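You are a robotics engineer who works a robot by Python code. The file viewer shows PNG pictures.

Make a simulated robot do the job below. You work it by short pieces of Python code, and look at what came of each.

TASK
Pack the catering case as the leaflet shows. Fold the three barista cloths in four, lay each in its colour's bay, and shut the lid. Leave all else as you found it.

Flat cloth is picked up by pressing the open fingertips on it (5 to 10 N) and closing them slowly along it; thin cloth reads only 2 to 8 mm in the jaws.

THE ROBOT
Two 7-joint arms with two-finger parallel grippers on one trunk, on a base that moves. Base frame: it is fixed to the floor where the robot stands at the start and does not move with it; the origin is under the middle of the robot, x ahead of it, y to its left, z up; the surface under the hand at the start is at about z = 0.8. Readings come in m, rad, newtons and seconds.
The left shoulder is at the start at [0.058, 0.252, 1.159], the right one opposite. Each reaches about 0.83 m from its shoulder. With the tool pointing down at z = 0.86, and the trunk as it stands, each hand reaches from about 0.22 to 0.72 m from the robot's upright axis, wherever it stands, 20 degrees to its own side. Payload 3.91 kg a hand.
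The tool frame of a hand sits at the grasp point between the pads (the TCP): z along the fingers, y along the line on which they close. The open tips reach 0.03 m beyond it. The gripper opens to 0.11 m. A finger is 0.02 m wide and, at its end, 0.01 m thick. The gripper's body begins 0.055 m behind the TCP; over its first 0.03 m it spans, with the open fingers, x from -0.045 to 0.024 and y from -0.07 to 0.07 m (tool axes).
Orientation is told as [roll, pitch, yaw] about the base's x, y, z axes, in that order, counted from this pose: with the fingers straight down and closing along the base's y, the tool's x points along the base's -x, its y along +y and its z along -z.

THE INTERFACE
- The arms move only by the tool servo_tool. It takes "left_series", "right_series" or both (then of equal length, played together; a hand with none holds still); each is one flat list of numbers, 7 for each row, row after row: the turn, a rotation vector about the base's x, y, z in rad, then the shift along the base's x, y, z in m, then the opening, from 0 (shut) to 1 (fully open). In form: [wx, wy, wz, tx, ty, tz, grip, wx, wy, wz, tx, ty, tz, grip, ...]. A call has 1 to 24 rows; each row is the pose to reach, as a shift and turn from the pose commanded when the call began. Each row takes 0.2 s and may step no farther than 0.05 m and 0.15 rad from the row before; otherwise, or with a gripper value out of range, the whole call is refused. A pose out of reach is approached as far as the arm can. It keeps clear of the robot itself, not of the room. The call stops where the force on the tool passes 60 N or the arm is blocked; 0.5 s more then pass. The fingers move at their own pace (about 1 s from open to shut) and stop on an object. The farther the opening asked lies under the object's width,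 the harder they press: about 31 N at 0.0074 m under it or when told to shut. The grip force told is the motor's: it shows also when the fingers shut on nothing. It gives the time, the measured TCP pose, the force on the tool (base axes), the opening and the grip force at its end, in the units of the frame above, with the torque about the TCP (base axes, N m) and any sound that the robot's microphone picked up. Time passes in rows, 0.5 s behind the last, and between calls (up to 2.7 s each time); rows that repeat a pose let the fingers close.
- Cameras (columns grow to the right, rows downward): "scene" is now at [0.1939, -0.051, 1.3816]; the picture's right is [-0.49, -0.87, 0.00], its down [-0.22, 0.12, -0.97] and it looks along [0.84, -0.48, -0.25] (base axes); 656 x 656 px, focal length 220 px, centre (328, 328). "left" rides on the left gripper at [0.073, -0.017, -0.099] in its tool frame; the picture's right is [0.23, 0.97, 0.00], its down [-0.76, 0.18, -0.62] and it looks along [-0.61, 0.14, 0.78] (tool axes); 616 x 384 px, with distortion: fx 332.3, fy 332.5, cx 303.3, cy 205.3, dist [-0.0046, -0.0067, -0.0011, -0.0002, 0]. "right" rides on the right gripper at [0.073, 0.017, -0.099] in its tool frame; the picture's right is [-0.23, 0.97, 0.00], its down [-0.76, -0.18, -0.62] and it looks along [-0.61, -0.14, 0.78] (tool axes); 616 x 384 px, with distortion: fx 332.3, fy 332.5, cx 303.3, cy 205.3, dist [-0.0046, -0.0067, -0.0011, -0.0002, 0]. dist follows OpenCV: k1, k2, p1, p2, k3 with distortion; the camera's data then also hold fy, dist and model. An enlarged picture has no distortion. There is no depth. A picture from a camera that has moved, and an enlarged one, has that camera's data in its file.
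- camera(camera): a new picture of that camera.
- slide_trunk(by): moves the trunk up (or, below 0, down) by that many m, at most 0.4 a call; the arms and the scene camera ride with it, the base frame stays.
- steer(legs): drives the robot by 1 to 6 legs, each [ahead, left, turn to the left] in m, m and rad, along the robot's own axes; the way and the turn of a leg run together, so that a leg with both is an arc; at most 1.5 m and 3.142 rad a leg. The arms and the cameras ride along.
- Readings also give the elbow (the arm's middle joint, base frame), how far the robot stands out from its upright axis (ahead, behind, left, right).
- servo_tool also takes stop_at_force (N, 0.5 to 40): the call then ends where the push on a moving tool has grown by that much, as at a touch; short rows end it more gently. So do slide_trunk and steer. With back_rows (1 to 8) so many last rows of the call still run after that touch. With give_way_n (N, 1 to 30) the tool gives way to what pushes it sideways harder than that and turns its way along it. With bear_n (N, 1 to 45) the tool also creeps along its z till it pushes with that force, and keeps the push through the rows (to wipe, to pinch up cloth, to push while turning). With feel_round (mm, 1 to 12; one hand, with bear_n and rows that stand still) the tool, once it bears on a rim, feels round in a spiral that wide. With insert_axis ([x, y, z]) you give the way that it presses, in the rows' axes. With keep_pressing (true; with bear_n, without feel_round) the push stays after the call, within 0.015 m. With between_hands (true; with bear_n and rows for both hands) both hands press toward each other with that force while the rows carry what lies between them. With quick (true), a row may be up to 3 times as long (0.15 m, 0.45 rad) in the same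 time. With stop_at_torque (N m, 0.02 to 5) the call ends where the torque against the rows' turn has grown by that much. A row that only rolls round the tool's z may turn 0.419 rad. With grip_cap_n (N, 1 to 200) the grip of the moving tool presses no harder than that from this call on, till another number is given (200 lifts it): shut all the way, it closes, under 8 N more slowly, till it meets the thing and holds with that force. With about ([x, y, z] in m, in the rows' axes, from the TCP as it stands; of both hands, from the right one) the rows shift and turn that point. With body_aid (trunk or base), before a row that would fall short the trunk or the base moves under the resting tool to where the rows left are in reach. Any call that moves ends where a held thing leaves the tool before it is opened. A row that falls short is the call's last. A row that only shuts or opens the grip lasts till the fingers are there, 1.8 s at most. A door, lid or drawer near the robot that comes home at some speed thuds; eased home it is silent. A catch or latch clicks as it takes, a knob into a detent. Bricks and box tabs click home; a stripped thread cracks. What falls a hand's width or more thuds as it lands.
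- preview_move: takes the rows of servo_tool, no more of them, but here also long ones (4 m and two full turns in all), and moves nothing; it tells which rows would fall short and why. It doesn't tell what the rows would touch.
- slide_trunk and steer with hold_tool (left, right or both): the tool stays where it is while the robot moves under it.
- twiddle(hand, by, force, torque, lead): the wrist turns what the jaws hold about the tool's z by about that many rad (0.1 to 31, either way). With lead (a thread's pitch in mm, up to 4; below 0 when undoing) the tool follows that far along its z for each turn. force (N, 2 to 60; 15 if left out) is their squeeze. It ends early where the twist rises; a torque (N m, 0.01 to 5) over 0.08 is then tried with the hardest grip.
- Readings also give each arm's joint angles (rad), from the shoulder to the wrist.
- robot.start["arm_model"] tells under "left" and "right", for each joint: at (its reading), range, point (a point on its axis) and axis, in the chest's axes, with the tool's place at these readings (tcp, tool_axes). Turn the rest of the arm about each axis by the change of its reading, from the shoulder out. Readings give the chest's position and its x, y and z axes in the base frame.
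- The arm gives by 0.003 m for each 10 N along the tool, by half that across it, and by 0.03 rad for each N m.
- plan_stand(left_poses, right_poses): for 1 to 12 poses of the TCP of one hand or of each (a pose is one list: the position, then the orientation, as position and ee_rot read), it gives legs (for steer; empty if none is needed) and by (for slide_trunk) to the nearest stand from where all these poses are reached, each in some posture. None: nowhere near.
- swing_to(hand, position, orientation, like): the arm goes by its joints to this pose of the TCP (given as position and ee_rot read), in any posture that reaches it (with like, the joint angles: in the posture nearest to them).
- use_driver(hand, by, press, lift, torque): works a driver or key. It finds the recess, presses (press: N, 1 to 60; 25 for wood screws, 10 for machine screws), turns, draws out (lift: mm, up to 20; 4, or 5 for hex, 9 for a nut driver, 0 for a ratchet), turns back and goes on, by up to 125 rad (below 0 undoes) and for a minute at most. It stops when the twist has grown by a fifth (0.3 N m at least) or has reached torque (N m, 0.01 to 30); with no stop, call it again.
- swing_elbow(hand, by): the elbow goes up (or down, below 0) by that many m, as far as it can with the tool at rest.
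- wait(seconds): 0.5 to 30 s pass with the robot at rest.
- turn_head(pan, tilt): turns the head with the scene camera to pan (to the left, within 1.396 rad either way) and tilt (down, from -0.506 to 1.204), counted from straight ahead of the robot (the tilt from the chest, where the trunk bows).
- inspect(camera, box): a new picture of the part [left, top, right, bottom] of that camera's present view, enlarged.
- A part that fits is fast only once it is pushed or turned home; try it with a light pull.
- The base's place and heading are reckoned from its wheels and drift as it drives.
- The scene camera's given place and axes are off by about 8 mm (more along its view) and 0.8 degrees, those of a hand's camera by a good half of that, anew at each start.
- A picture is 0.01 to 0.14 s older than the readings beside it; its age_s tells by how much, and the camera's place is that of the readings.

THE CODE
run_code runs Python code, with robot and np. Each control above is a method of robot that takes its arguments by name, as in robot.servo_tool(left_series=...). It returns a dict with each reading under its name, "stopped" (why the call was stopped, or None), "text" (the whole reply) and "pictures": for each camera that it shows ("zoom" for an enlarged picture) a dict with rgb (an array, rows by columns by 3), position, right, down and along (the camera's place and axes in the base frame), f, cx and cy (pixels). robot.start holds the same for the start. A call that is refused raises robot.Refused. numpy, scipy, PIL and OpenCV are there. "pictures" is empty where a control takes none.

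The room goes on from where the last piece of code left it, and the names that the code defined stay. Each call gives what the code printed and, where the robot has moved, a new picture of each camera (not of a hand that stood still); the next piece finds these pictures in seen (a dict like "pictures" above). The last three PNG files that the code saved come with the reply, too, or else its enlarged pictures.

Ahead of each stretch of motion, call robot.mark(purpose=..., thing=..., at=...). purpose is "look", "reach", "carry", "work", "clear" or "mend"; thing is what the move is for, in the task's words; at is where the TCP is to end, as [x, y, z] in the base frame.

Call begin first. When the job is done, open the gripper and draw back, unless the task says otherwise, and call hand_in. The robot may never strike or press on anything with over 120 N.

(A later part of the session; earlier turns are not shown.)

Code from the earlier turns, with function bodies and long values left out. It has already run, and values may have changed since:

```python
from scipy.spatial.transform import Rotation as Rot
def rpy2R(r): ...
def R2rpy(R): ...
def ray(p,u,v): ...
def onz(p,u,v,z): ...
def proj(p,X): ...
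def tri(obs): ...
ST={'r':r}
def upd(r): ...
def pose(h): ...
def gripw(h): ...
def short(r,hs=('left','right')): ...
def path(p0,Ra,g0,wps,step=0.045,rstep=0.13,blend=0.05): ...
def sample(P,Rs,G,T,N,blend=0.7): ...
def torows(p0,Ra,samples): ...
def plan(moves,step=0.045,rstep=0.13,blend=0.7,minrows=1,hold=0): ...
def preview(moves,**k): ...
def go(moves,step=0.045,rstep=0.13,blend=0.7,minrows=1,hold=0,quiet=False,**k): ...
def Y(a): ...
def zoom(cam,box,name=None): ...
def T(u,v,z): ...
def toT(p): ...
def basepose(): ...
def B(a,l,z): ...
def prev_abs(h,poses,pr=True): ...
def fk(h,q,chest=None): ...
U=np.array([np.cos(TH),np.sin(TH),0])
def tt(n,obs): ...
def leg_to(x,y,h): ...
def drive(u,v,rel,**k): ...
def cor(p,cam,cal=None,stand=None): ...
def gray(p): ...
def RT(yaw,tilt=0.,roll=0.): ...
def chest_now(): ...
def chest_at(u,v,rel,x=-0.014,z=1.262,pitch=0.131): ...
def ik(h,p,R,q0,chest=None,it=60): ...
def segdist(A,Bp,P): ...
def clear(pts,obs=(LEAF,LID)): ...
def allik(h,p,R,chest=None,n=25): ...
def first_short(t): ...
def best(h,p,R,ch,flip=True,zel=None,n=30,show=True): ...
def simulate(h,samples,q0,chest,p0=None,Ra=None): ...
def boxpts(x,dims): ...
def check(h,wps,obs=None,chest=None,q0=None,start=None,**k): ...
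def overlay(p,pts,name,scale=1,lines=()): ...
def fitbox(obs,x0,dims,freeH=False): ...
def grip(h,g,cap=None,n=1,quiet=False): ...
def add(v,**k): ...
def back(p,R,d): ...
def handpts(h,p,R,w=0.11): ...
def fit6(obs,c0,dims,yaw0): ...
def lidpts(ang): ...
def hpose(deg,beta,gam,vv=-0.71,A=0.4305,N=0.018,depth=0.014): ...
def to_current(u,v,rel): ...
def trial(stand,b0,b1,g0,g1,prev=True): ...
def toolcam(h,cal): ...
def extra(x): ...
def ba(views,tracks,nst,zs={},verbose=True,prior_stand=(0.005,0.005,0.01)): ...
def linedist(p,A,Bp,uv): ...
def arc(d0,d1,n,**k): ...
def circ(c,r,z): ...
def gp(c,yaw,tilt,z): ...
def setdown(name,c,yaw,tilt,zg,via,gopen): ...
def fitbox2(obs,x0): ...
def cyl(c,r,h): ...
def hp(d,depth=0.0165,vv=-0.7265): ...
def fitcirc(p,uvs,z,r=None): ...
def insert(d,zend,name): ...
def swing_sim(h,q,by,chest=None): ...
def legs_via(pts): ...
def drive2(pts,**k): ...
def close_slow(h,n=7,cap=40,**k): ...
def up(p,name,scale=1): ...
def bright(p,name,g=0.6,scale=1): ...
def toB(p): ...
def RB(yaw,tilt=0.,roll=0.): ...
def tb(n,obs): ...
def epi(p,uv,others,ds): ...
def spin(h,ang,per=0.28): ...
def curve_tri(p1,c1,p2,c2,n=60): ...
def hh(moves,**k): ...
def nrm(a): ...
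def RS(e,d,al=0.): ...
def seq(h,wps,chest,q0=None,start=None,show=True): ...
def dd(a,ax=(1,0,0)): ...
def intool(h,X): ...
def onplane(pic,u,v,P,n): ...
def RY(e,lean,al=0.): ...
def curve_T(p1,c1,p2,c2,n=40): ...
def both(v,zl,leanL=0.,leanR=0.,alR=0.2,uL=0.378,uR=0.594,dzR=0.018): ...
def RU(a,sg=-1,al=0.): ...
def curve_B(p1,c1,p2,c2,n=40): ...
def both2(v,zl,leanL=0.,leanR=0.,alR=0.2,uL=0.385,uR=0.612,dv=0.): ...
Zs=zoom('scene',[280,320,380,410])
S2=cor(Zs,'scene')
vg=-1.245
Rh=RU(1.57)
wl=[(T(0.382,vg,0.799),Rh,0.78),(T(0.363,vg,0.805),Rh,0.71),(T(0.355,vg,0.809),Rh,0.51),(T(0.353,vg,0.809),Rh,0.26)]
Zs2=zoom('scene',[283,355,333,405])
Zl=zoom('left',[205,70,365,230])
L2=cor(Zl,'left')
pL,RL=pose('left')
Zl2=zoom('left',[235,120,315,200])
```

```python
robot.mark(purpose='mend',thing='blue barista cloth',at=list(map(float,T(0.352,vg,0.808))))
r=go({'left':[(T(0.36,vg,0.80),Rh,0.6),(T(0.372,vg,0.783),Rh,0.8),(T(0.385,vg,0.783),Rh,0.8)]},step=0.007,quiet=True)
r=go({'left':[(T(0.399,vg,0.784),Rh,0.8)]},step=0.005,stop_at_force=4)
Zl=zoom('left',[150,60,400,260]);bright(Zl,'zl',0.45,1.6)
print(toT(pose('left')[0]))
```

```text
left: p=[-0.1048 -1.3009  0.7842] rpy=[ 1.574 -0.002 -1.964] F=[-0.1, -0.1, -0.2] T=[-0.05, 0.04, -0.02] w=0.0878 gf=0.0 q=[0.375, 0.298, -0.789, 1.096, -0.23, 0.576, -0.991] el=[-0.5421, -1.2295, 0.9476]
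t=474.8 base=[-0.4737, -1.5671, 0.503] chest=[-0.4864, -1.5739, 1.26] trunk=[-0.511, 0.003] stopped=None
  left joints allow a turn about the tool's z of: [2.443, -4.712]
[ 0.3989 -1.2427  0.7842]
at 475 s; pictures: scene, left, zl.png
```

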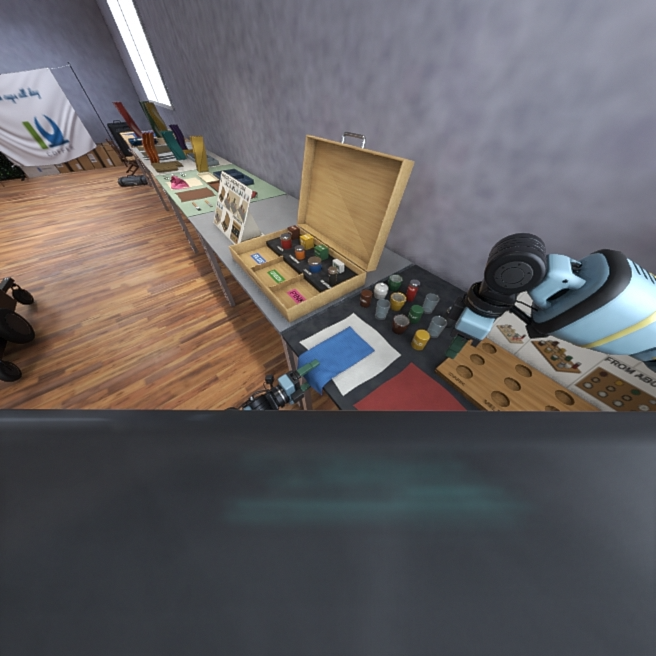

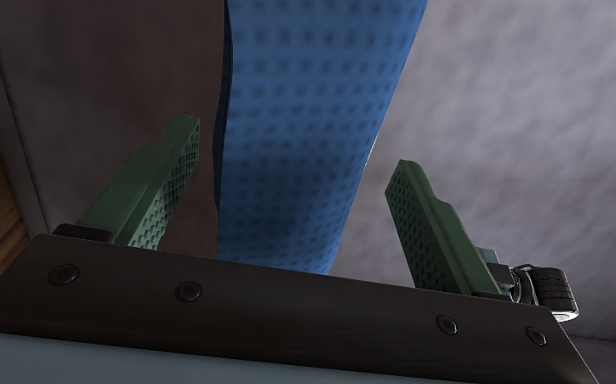

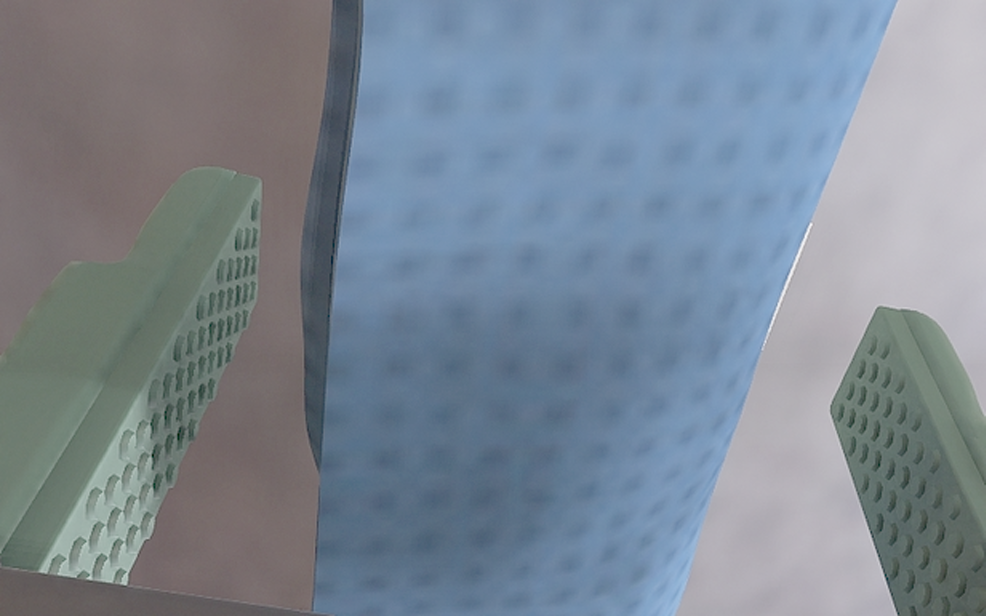

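```python
wl=[(T(0.398,vg,0.799),Rh,0.8),(T(0.380,vg,0.802),Rh,0.78),(T(0.363,vg,0.806),Rh,0.71),(T(0.356,vg,0.809),Rh,0.51),(T(0.352,vg,0.809),Rh,0.26)]
r=go({'left':wl},step=0.005,blend=0.6)
print(toT(pose('left')[0]))
Zs2=zoom('scene',[283,355,333,405]);bright(Zs2,'zs',0.6)
Zl=zoom('left',[205,70,365,230]);bright(Zl,'zl',0.45,1.6)
```

```text
left: p=[-0.1495 -1.2875  0.8085] rpy=[ 1.571  0.004 -1.962] F=[0.5, -0.1, 0.3] T=[0.03, 0.01, 0.02] w=0.0281 gf=0.0 q=[0.265, 0.445, -0.759, 1.344, -0.222, 0.503, -0.965] el=[-0.5956, -1.2034, 0.9563]
t=477.8 base=[-0.4738, -1.5671, 0.503] chest=[-0.4865, -1.5739, 1.26] trunk=[-0.511, 0.003] stopped=None
  left joints allow a turn about the tool's z of: [2.618, -4.887]
[ 0.3525 -1.2473  0.8085]
at 478 s; pictures: scene, left, zs.png, zl.png
```

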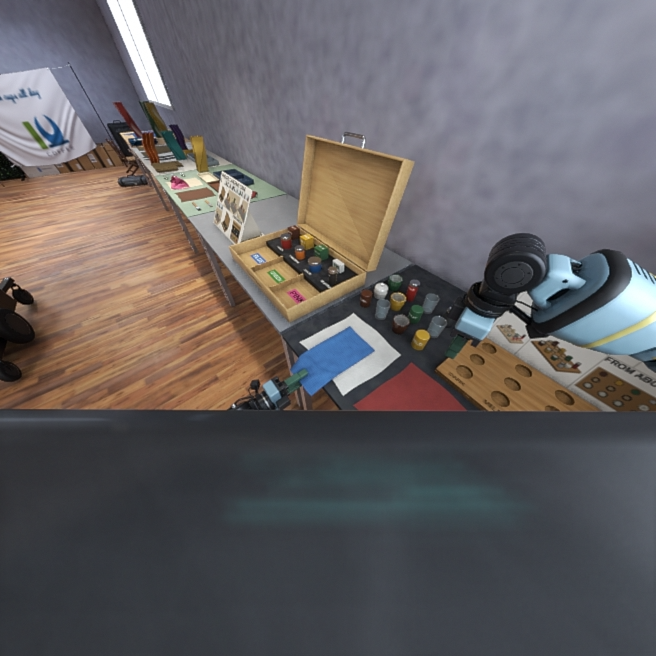

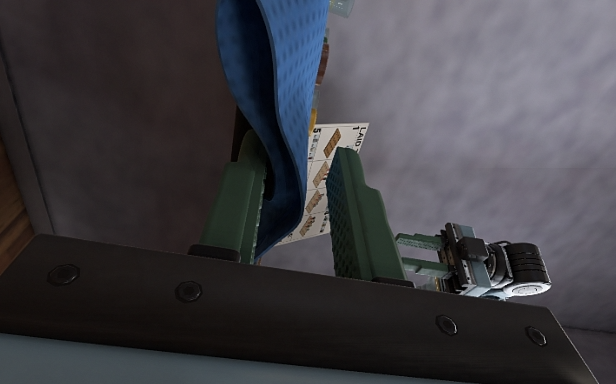

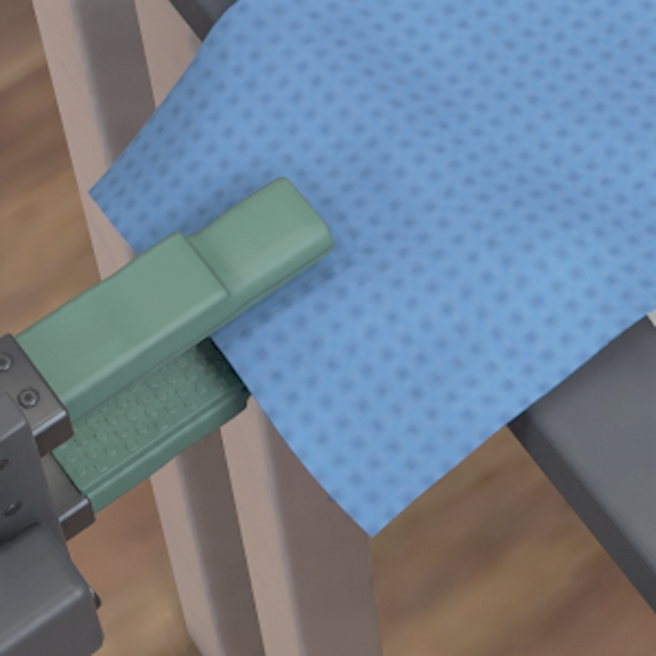

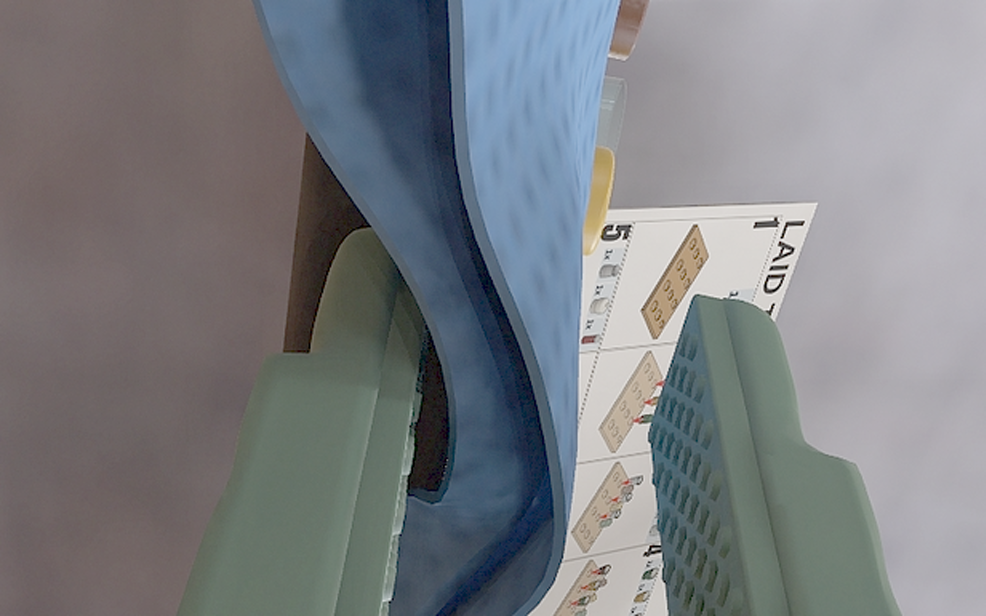

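```python
robot.mark(purpose='reach',thing='blue barista cloth',at=list(map(float,T(0.348,vg,0.808))))
r=go({'left':[(T(0.348,vg,0.808),Rh,0.14)]},minrows=2,quiet=True)
r=grip('left',0,cap=40)
Zl=zoom('left',[205,70,365,230]);bright(Zl,'zl',0.45,1.6)
```

```text
left: p=[-0.1523 -1.2819  0.8084] rpy=[ 1.566 -0.002 -1.963] F=[0.6, 0.2, 0.2] T=[-0.02, 0.01, -0.01] w=0.0027 gf=31.6 q=[0.262, 0.461, -0.761, 1.354, -0.22, 0.501, -0.955] el=[-0.6007, -1.202, 0.9589]
t=479.5 base=[-0.4738, -1.5671, 0.503] chest=[-0.4865, -1.5739, 1.26] trunk=[-0.511, 0.003] stopped=None
  left joints allow a turn about the tool's z of: [2.618, -4.712]
at 480 s; pictures: scene, left, zl.png
```

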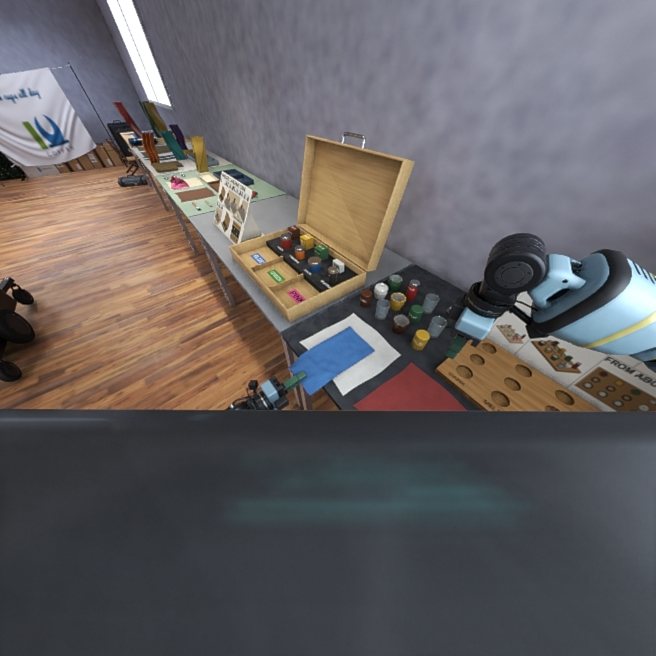

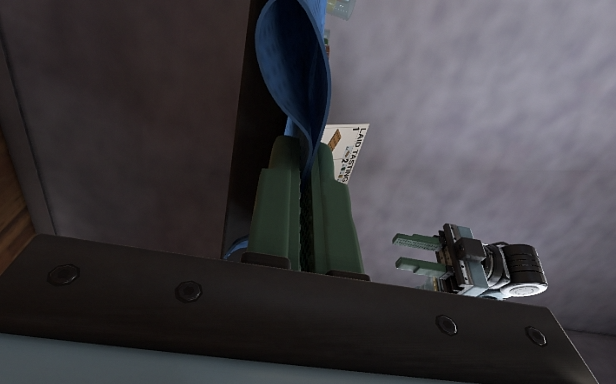

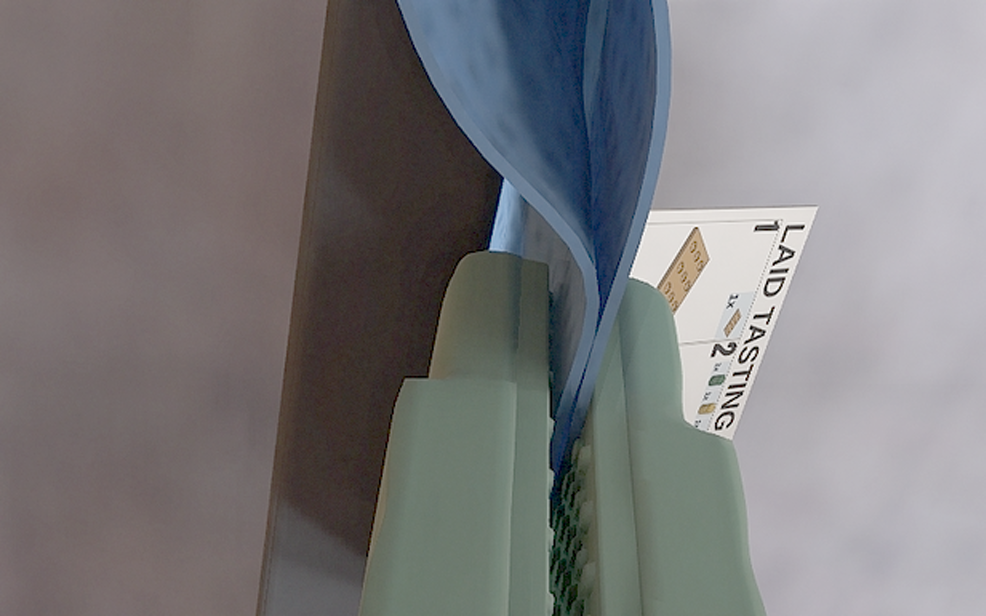

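```python
wl=[(T(0.365,vg,0.85),RU(1.35),0),(T(0.405,vg,0.92),RU(0.9),0),(T(0.47,vg,1.06),RU(0.3),0),(T(0.43,vg+0.01,1.14),RT(-1.9,0),0),(B(0.44,0.16,1.18),RB(-np.pi-0.1,0),0)]
res=seq('left',wl,chest_now());preview({'left':wl},step=0.03,rstep=0.11)
seq('left',[(T(0.555,-0.59,1.10),RY((-1,0,0),0)),(T(0.555,-0.46,0.96),RY((-1,0,0),0)),(T(0.555,-0.60,0.85),RY((-1,0,0),0.7,-0.1))],chest_at(0.13,-0.80,0.1),q0=res[-1][2])
```

```text
l [ 0.365 -1.245  0.85 ] err 0.000 mg 0.86 [ 0.44  0.64 -1.01  1.65 -0.22  0.06 -0.74] el [-0.11 -1.28  0.99] wr [ 0.18 -1.25  0.89]
   l [ 0.405 -1.245  0.92 ] err 0.000 mg 0.63 [ 1.28  0.68 -1.73  1.88  0.44 -0.52 -0.7 ] el [-0.02 -1.15  1.14] wr [ 0.26 -1.25  1.04]
   l [ 0.47  -1.245  1.06 ] err 0.000 mg 0.62 [ 1.86  0.28 -1.83  1.55  1.61 -1.08 -1.19] el [ 0.12 -1.17  1.3 ] wr [ 0.41 -1.25  1.24]
   l [ 0.43  -1.235  1.14 ] err 0.000 mg 0.52 [ 1.99  0.24 -1.77  1.43  1.87 -1.49 -1.65] el [ 0.13 -1.19  1.35] wr [ 0.43 -1.24  1.33]
   l [ 0.31  -1.186  1.18 ] err 0.000 mg 0.42 [ 2.07  0.62 -1.72  1.75  1.87 -1.59 -2.14] el [ 0.   -1.15  1.36] wr [ 0.31 -1.19  1.37]
21 rows: every row is in reach
   l [ 0.555 -0.59   1.1  ] err 0.000 mg 0.45 [ 1.94  0.64 -1.8   1.79  1.74 -1.45 -2.13] el [ 0.37 -0.35  1.32] wr [ 0.55 -0.59  1.29]
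   l [ 0.555 -0.46   0.96 ] err 0.000 mg 0.57 [ 1.73  0.88 -1.94  1.71  1.54 -1.22 -2.41] el [ 0.32 -0.29  1.26] wr [ 0.55 -0.46  1.15]
   l [ 0.555 -0.6    0.85 ] err 0.000 mg 0.39 [ 1.52  0.12 -2.18  1.39  1.18 -1.57 -1.82] el [ 0.43 -0.5   1.18] wr [ 0.54 -0.72  0.99]
at 480 s; pictures: scene
```

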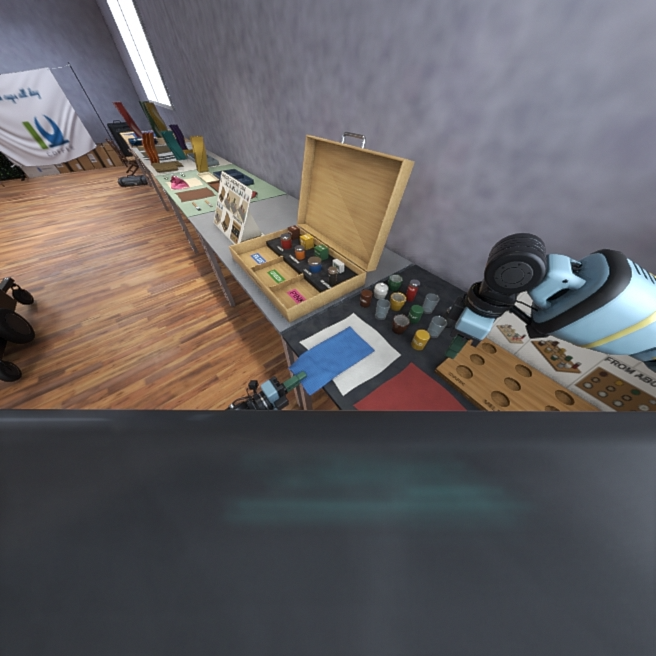

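```python
robot.mark(purpose='carry',thing='blue barista cloth',at=list(map(float,wl[-1][0])))
r=go({'left':wl},step=0.028,rstep=0.10,blend=1.2)
Zs2=zoom('scene',[200,250,330,380]);bright(Zs2,'zs',0.7)
```

```text
left: p=[-0.1654 -1.2152  1.1796] rpy=[ 0.003  0.006 -2.741] F=[0.3, 0.5, -0.7] T=[-0.02, -0.01, 0.03] w=0.0027 gf=30.8 q=[2.033, 0.63, -1.662, 1.759, 1.841, -1.616, -2.119] el=[-0.4312, -1.0588, 1.3457]
t=484.5 base=[-0.4737, -1.5671, 0.503] chest=[-0.4849, -1.574, 1.2596] trunk=[-0.511, 0.003] stopped=None
  left joints allow a turn about the tool's z of: [0.873, -5.411]
at 485 s; pictures: scene, left, zs.png
```

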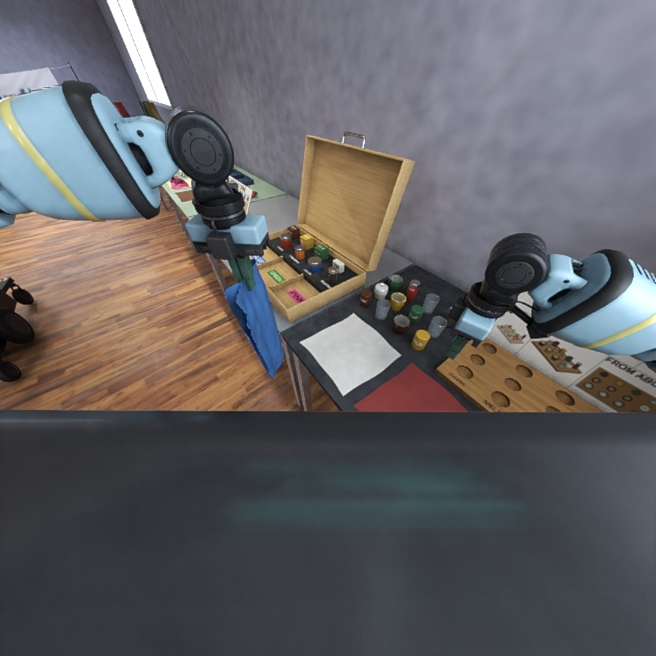

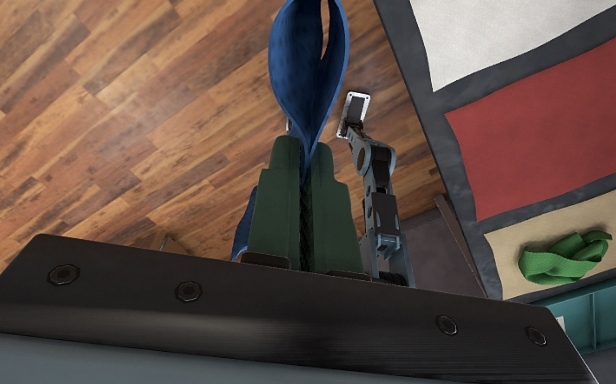

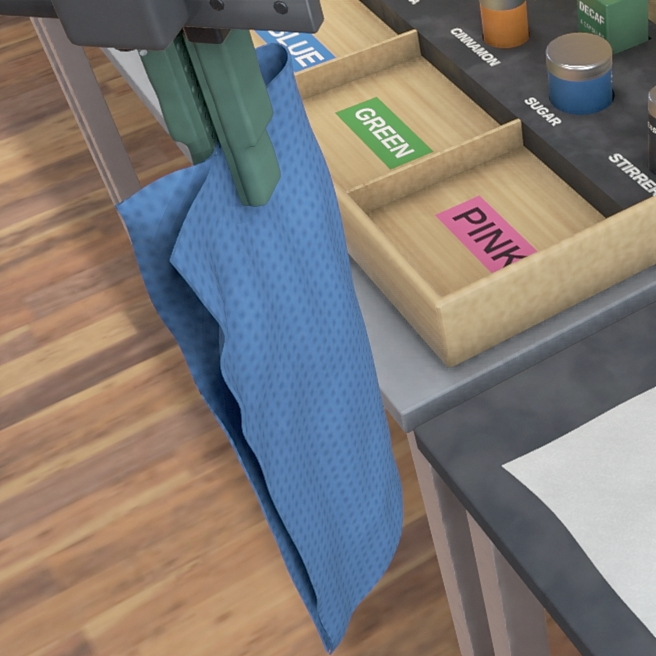

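```python
robot.mark(purpose='carry',thing='blue barista cloth',at=list(map(float,T(0.553,-0.597,1.18))))
r=drive(0.13,-0.80,0.1)
print(toT(pose('left')[0]),toT(pose('right')[0]))
Zs2=zoom('scene',[190,240,430,420]);bright(Zs2,'zs',0.7,1.3)
```

```text
left: p=[ 0.2752 -0.7618  1.1796] rpy=[0.    0.01  2.753] F=[-0.8, -0.3, 0.8] T=[0.02, -0.02, 0.05] w=0.0027 gf=31.2 q=[2.033, 0.628, -1.662, 1.759, 1.841, -1.614, -2.117] el=[0.1984, -0.4586, 1.3463]
right: p=[ 0.0952 -1.1645  1.0525] rpy=[-0.002  0.006  0.615] F=[-0.6, -0.1, -0.2] T=[-0.03, 0.0, 0.03] w=0.0332 gf=0.0 q=[1.246, 0.997, -1.052, 2.086, 1.412, -1.799, 0.101] el=[-0.1509, -1.3397, 1.1797]
t=492.4 base=[-0.1877, -0.7844, -0.289] chest=[-0.2028, -0.7851, 1.26] trunk=[-0.51, 0.004] stopped=None
  cut short: leg 1
leg [ 0.38   0.763 -0.794] dt 7.899999999999977 base uv [ 0.1254 -0.7967  0.    ] rel 0.10200000000000004
[ 0.5448 -0.5994  1.1796] [ 0.5318 -1.0403  1.0525]
at 493 s; pictures: scene, right, left, zs.png
```

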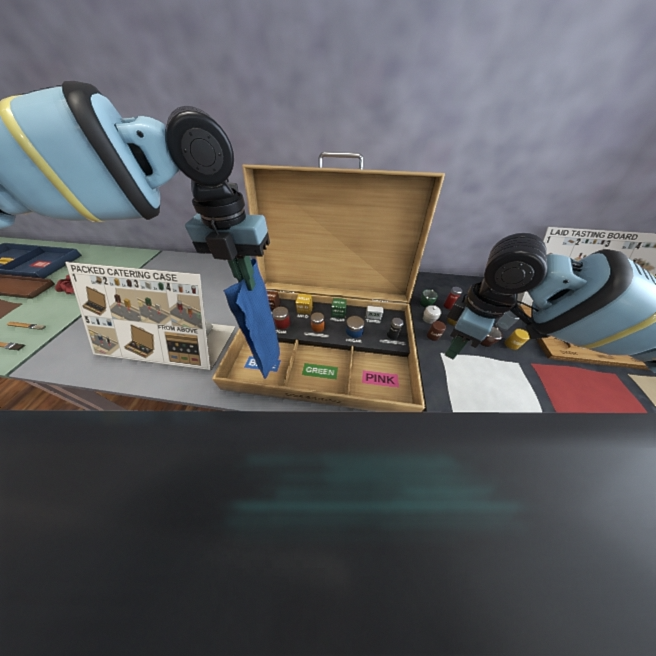

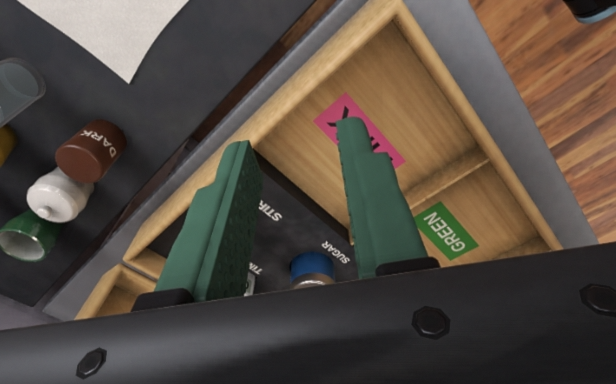

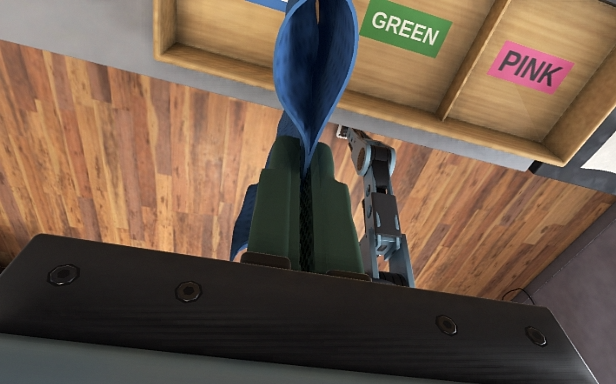

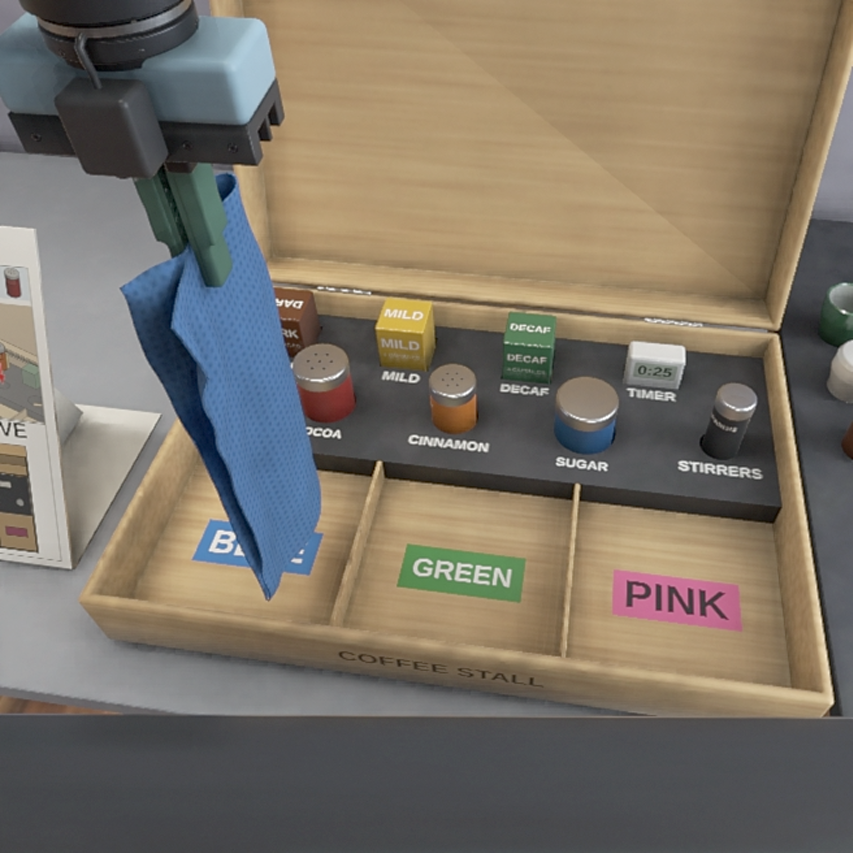

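```python
print([l for l in ST['r']['text'].split('\n') if not l.startswith(('left_','right_'))])
S2=cor(Zs2,'scene');k=1.3
pl=cor(robot.camera(camera='left')['pictures']['left'],'left');pr=cor(robot.camera(camera='right')['pictures']['right'],'right')
for nm,a,b,z in [('FL out',82,598,0.873),('FL in',100,594,0.873),('FR out',832,700,0.873),('FR in',815,690,0.873),('div1 back top',379,462,0.839),('div1 front top',337,621,0.839),('div2 back top',577,484,0.839),('div2 front',565,654,0.839),('foam foot',450,486,0.812),('foam top',450,470,0.838),('left wall foot',160,560,0.812),('right wall foot',778,580,0.812)]:
    print(nm,toT(onz(S2,a/k,b/k,z)))
tt('FL',[(S2,82/k,598/k),(pl,156,58)]);tt('FR',[(S2,832/k,700/k),(pl,565,165),(pr,402,-3)])
Zs3=zoom('scene',[235,330,315,400]);bright(Zs3,'zs',0.7)
Zl=zoom('left',[230,0,400,150]);bright(Zl,'zl',0.6,1.5)
```

```text
['time: 492.4', 'trunk travel left (down, up): [-0.51, 0.004]', 'robot x, y, heading: [-0.1877, -0.7844, -0.289]', 'stands out: [0.539, 0.28, 0.49, 0.594]', 'chest position: [-0.2028, -0.7851, 1.26]', 'chest axes: [[0.9494, -0.2824, -0.1377], [0.2852, 0.9585, 0.0005], [0.1318, -0.0398, 0.9905]]', 'head pan, tilt: [0.002, 0.85]', 'cut short: leg 1']
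FL out [ 0.4764 -0.4436  0.873 ]
FL in [ 0.4812 -0.4561  0.873 ]
FR out [ 0.4558 -1.0147  0.873 ]
FR in [ 0.4621 -1.0037  0.873 ]
div1 back top [ 0.6607 -0.6394  0.839 ]
div1 front top [ 0.4948 -0.638   0.839 ]
div2 back top [ 0.6549 -0.8284  0.839 ]
div2 front [ 0.4862 -0.8242  0.839 ]
foam foot [ 0.6595 -0.7071  0.812 ]
foam top [ 0.6592 -0.708   0.838 ]
left wall foot [ 0.5494 -0.4582  0.812 ]
right wall foot [ 0.5883 -1.0113  0.812 ]
FL [ 0.4806 -0.4377  0.8642] [array([-0.4, -0. ]), array([ 0.3, -0.1])]
FR [ 0.4607 -1.0189  0.8605] [array([-0.8,  0.5]), array([0.2, 0.6]), array([-1.5,  0.8])]
at 493 s; pictures: zs.png, zl.png
```

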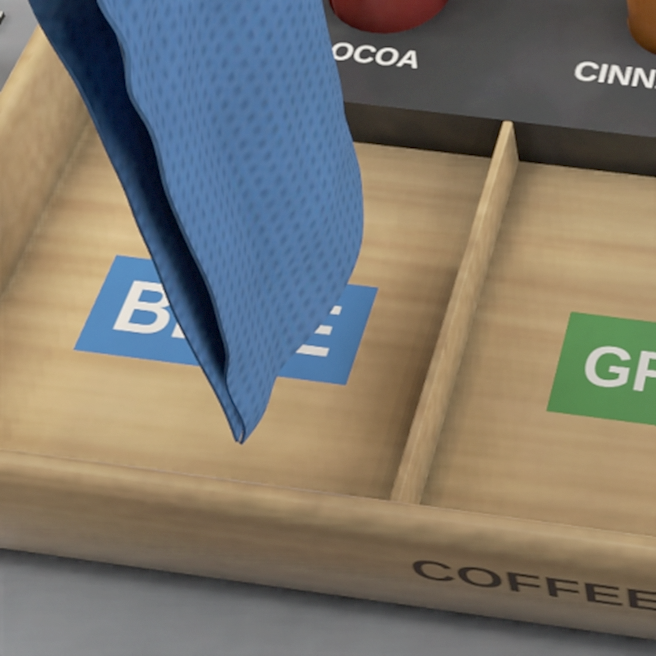

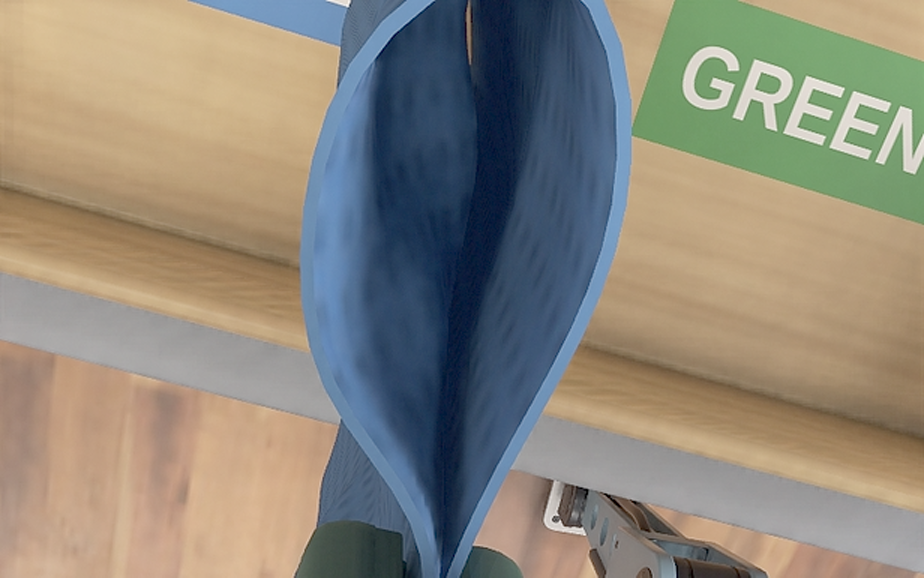

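```python
S3=cor(Zs3,'scene')
for nm,a,b in [('open',241,443),('mid',275,375),('fold',358,262)]: print(nm,[np.round(toT(onz(S3,a,b,z)),3) for z in (0.89,0.90,0.91)])
print('top corners',toT(onz(S2,121/k,289/k,1.16)),toT(onz(S2,172/k,327/k,1.16)),toT(onz(S2,228/k,175/k,1.17)))
cy=-0.035
def RC(lean,al=0.,sg=-1): 
    Rz=Rot.from_euler('z',cy).as_matrix();return Rz@RY((sg,0,0),lean,al)
def CP(u0,v0,dv,z): return T(u0+0.035*dv,v0+dv,z)
u0,v0=0.5725,-0.612
wl=[(CP(u0,v0,0.0,1.11),RC(0),0),(CP(u0,v0,0.018,1.075),RC(-0.05),0),(CP(u0,v0,0.085,1.01),RC(-0.1),0),(CP(u0,v0,0.15,0.955),RC(0),0),
    (CP(u0,v0,0.085,0.955),RC(0.3),0),(CP(u0,v0,0.025,0.91),RC(0.55,-0.1),0),(CP(u0,v0,0.002,0.856),RC(0.65,-0.1),0)]
seq('left',wl,chest_now())
for w in wl[-2:]:
    P,rr=handpts('left',w[0],w[1],0.012);print([(np.round(toT(p),3).tolist(),float(x)) for p,x in list(zip(P,rr))[-4:]], 'lowest body',np.round(toT(P[8:20][np.argmin(P[8:20,2])]),3))
```

```text
open [array([ 0.481, -0.593,  0.89 ]), array([ 0.476, -0.596,  0.9  ]), array([ 0.471, -0.6  ,  0.91 ])]
mid [array([ 0.507, -0.596,  0.89 ]), array([ 0.501, -0.6  ,  0.9  ]), array([ 0.496, -0.604,  0.91 ])]
fold [array([ 0.555, -0.613,  0.89 ]), array([ 0.548, -0.616,  0.9  ]), array([ 0.542, -0.62 ,  0.91 ])]
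top corners [ 0.516  -0.5628  1.16  ] [ 0.49   -0.6008  1.16  ] [ 0.6146 -0.5909  1.17  ]
   l [ 0.573 -0.612  1.11 ] err 0.000 mg 0.42 [ 1.91  0.56 -1.72  1.68  1.74 -1.51 -2.18] el [ 0.38 -0.37  1.31] wr [ 0.57 -0.61  1.3 ]
   l [ 0.573 -0.594  1.075] err 0.000 mg 0.54 [ 1.85  0.62 -1.74  1.7   1.7  -1.43 -2.22] el [ 0.37 -0.35  1.29] wr [ 0.57 -0.58  1.26]
   l [ 0.575 -0.527  1.01 ] err 0.000 mg 0.60 [ 1.73  0.77 -1.78  1.66  1.65 -1.31 -2.4 ] el [ 0.34 -0.31  1.26] wr [ 0.58 -0.51  1.2 ]
   l [ 0.578 -0.462  0.955] err 0.000 mg 0.50 [ 1.67  0.82 -1.85  1.58  1.54 -1.26 -2.5 ] el [ 0.33 -0.3   1.24] wr [ 0.58 -0.46  1.14]
   l [ 0.575 -0.527  0.955] err 0.000 mg 0.56 [ 1.72  0.57 -1.94  1.63  1.37 -1.44 -2.17] el [ 0.38 -0.37  1.25] wr [ 0.57 -0.58  1.14]
   l [ 0.573 -0.587  0.91 ] err 0.000 mg 0.47 [ 1.64  0.29 -2.05  1.54  1.2  -1.54 -1.94] el [ 0.42 -0.45  1.22] wr [ 0.55 -0.69  1.07]
   l [ 0.573 -0.61   0.856] err 0.000 mg 0.45 [ 1.52  0.13 -2.11  1.34  1.15 -1.55 -1.91] el [ 0.43 -0.5   1.18] wr [ 0.55 -0.72  1.01]
[([0.641, -0.634, 1.018], 0.03), ([0.5, -0.641, 1.002], 0.028), ([0.559, -0.652, 1.016], 0.045), ([0.551, -0.685, 1.071], 0.052)] lowest body [ 0.536 -0.656  0.948]
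[([0.639, -0.668, 0.959], 0.03), ([0.499, -0.673, 0.942], 0.028), ([0.557, -0.685, 0.955], 0.045), ([0.55, -0.724, 1.007], 0.052)] lowest body [ 0.535 -0.682  0.887]
at 493 s; pictures: none, as the robot has not moved
```

```python
robot.mark(purpose='work',thing='blue barista cloth',at=list(map(float,wl[3][0])))
r=go({'left':wl[:4]},step=0.016,blend=1.0)
Zs3=zoom('scene',[205,310,315,410]);bright(Zs3,'zs',0.7)
```

```text
left: p=[ 0.359  -0.6462  0.9542] rpy=[ 0.006 -0.002  2.719] F=[0.5, -0.1, 0.5] T=[0.04, 0.01, 0.04] w=0.0027 gf=31.0 q=[1.656, 0.819, -1.833, 1.578, 1.536, -1.269, -2.508] el=[0.1871, -0.4045, 1.2356]
t=497.4 base=[-0.1875, -0.7842, -0.289] chest=[-0.2011, -0.7838, 1.2586] trunk=[-0.51, 0.004] stopped=None
  left joints allow a turn about the tool's z of: [0.349, -5.411]
at 498 s; pictures: scene, left, zs.png
```

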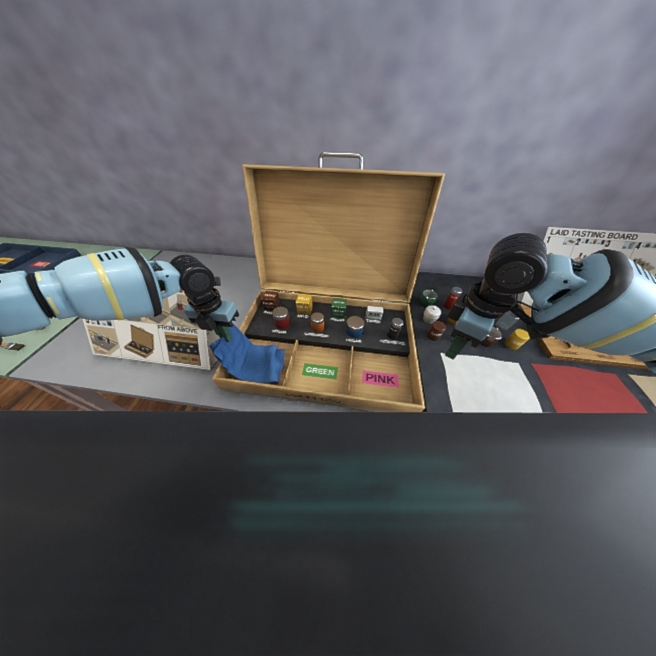

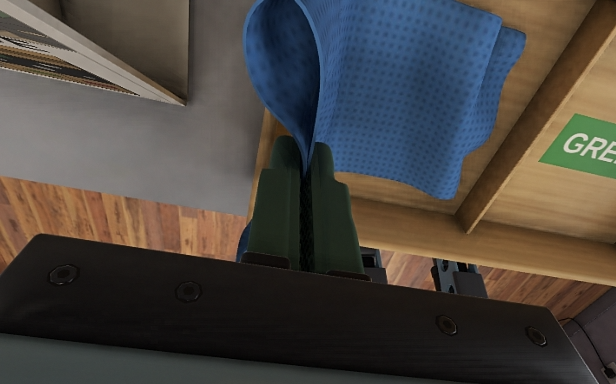

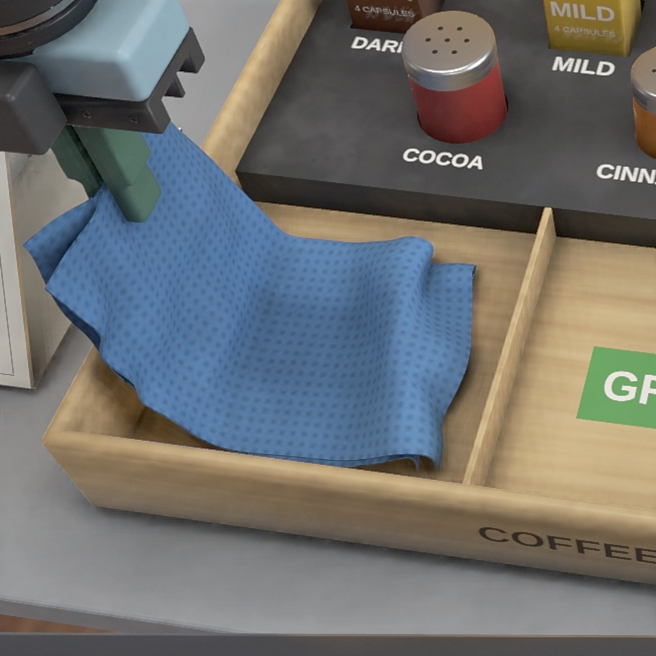

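```python
Zs3=zoom('scene',[255,338,300,392]);bright(Zs3,'zs',0.7)
Zl=zoom('left',[370,0,560,220]);bright(Zl,'zl',0.6,1.6)
pl=cor(seen['left'],'left');ps=cor(robot.camera(camera='scene')['pictures']['scene'],'scene')
print('leaflet foot',toT(onz(pl,187,104,0.80)),toT(onz(S2,72/1.3,568/1.3,0.80)),'top',toT(onz(S2,37/1.3,229/1.3,1.066)))
for a,b in [(526,35),(490,140),(455,200),(502,18)]: print(toT(onz(pl,a,b,0.814)))
```

```text
leaflet foot [ 0.5407 -0.3779  0.8   ] [ 0.5393 -0.3752  0.8   ] top [ 0.686  -0.3874  1.066 ]
[ 0.6371 -0.6014  0.814 ]
[ 0.5622 -0.6188  0.814 ]
[ 0.5006 -0.6197  0.814 ]
[ 0.643  -0.5802  0.814 ]
at 498 s; pictures: zs.png, zl.png
```

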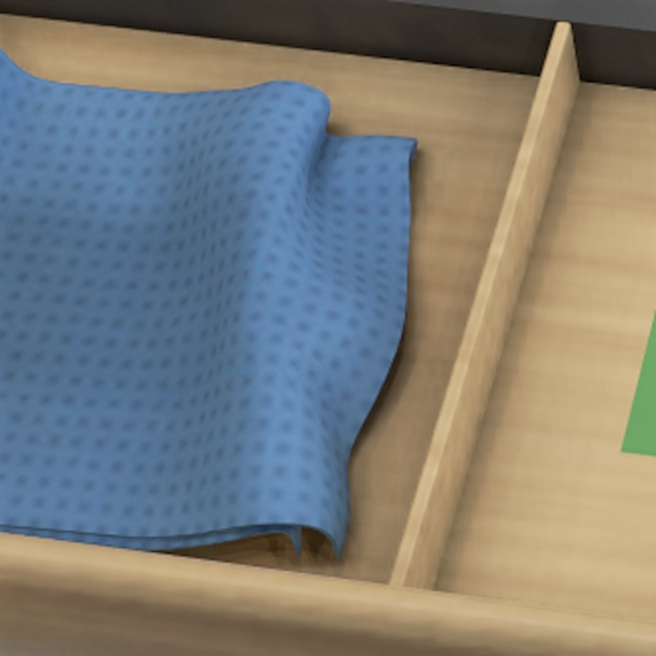

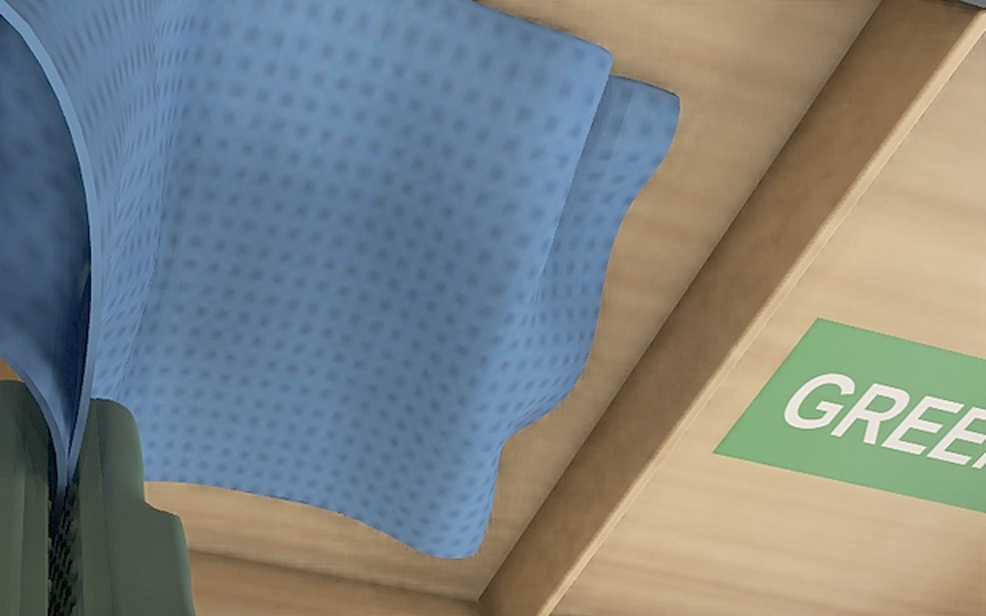

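```python
w=(CP(u0,v0,0.178,0.963),RC(0.35),0)
P,rr=handpts('left',w[0],w[1],0.003);print('max v',max(toT(p)[1]+x for p,x in zip(P,rr)))
seq('left',[w],chest_now())
robot.mark(purpose='work',thing='blue barista cloth',at=list(map(float,w[0])))
r=go({'left':[w]},step=0.008,rstep=0.08)
Zs3=zoom('scene',[205,310,315,410]);bright(Zs3,'zs',0.7)
```

```text
max v -0.40214182572643764
   l [ 0.579 -0.434  0.963] err 0.000 mg 0.53 [ 1.74  0.74 -1.95  1.62  1.32 -1.45 -2.34] el [ 0.35 -0.32  1.25] wr [ 0.58 -0.5   1.14]
left: p=[ 0.3699 -0.6201  0.9646] rpy=[-0.356 -0.003  2.713] F=[-0.1, -0.2, 0.5] T=[-0.05, 0.0, 0.0] w=0.0027 gf=31.1 q=[1.747, 0.733, -1.967, 1.614, 1.319, -1.447, -2.342] el=[0.2029, -0.4325, 1.2541]
t=499.6 base=[-0.1875, -0.7842, -0.289] chest=[-0.2009, -0.7839, 1.2583] trunk=[-0.51, 0.004] stopped=None
  left joints allow a turn about the tool's z of: [0.698, -5.411]
at 500 s; pictures: scene, left, zs.png
```

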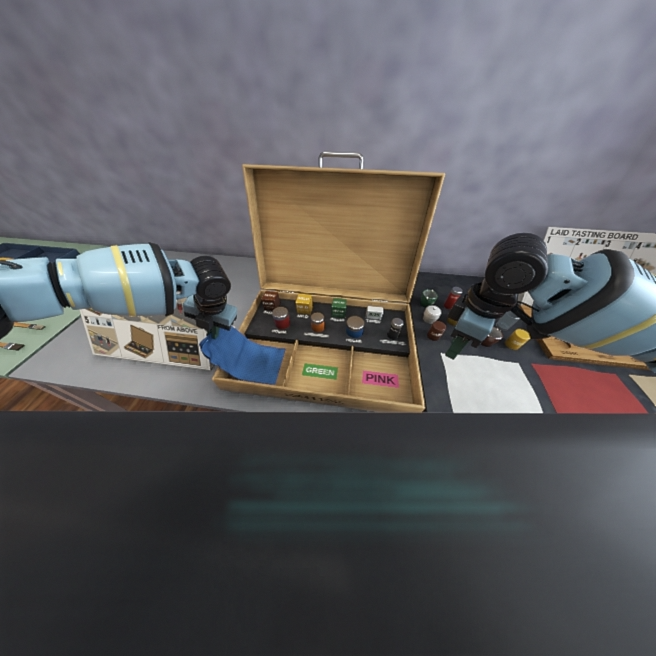

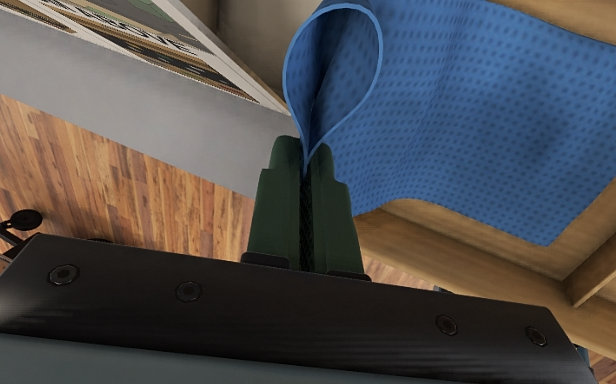

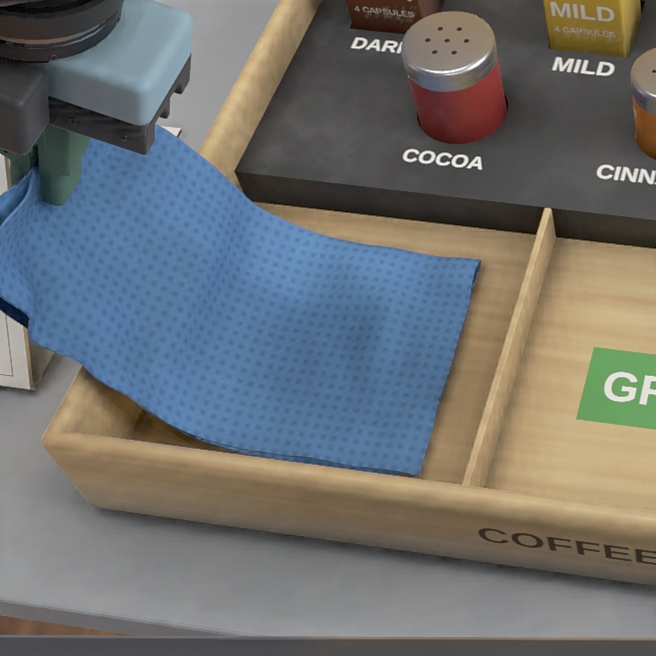

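```python
S3=cor(Zs3,'scene');pl=cor(seen['left'],'left')
print(toT(onz(S3,480,261,0.82)),toT(onz(S3,420,474,0.815)),toT(onz(pl,546,246,0.815)),toT(onz(pl,615,160,0.815)),'div',toT(onz(S3,549,208,0.839)),toT(onz(S3,470,484,0.839)))
print(toT(onz(S3,300,237,0.82)),toT(onz(S3,240,452,0.815)))
```

```text
[ 0.6347 -0.6044  0.82  ] [ 0.5049 -0.6033  0.815 ] [ 0.51   -0.5985  0.815 ] [ 0.5869 -0.5952  0.815 ] div [ 0.6621 -0.6407  0.839 ] [ 0.4909 -0.6361  0.839 ]
[ 0.6403 -0.4975  0.82  ] [ 0.5071 -0.5086  0.815 ]
at 500 s; pictures: none, as the robot has not moved
```

```python
wl=[(T(0.576,-0.50,0.965),RC(0.35),0),(T(0.573,-0.565,0.927),RC(0.52,-0.08),0),(T(0.572,-0.60,0.887),RC(0.65,-0.08),0),(T(0.571,-0.600,0.856),RC(0.65,-0.08),0)]
robot.mark(purpose='work',thing='blue barista cloth',at=list(map(float,wl[-1][0])))
r=go({'left':wl},step=0.015,blend=0.8)
Zs3=zoom('scene',[215,320,305,400]);bright(Zs3,'zs',0.7)
```

```text
left: p=[ 0.3002 -0.7727  0.8558] rpy=[-0.647  0.062  2.667] F=[-0.3, -0.9, 0.0] T=[-0.04, 0.01, -0.01] w=0.0027 gf=31.2 q=[1.513, 0.155, -2.091, 1.349, 1.15, -1.569, -1.934] el=[0.2094, -0.616, 1.1768]
t=503.2 base=[-0.1875, -0.7842, -0.289] chest=[-0.2013, -0.7838, 1.2586] trunk=[-0.51, 0.004] stopped=None
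  left joints allow a turn about the tool's z of: [1.047, -5.934]
at 503 s; pictures: scene, left, zs.png
```

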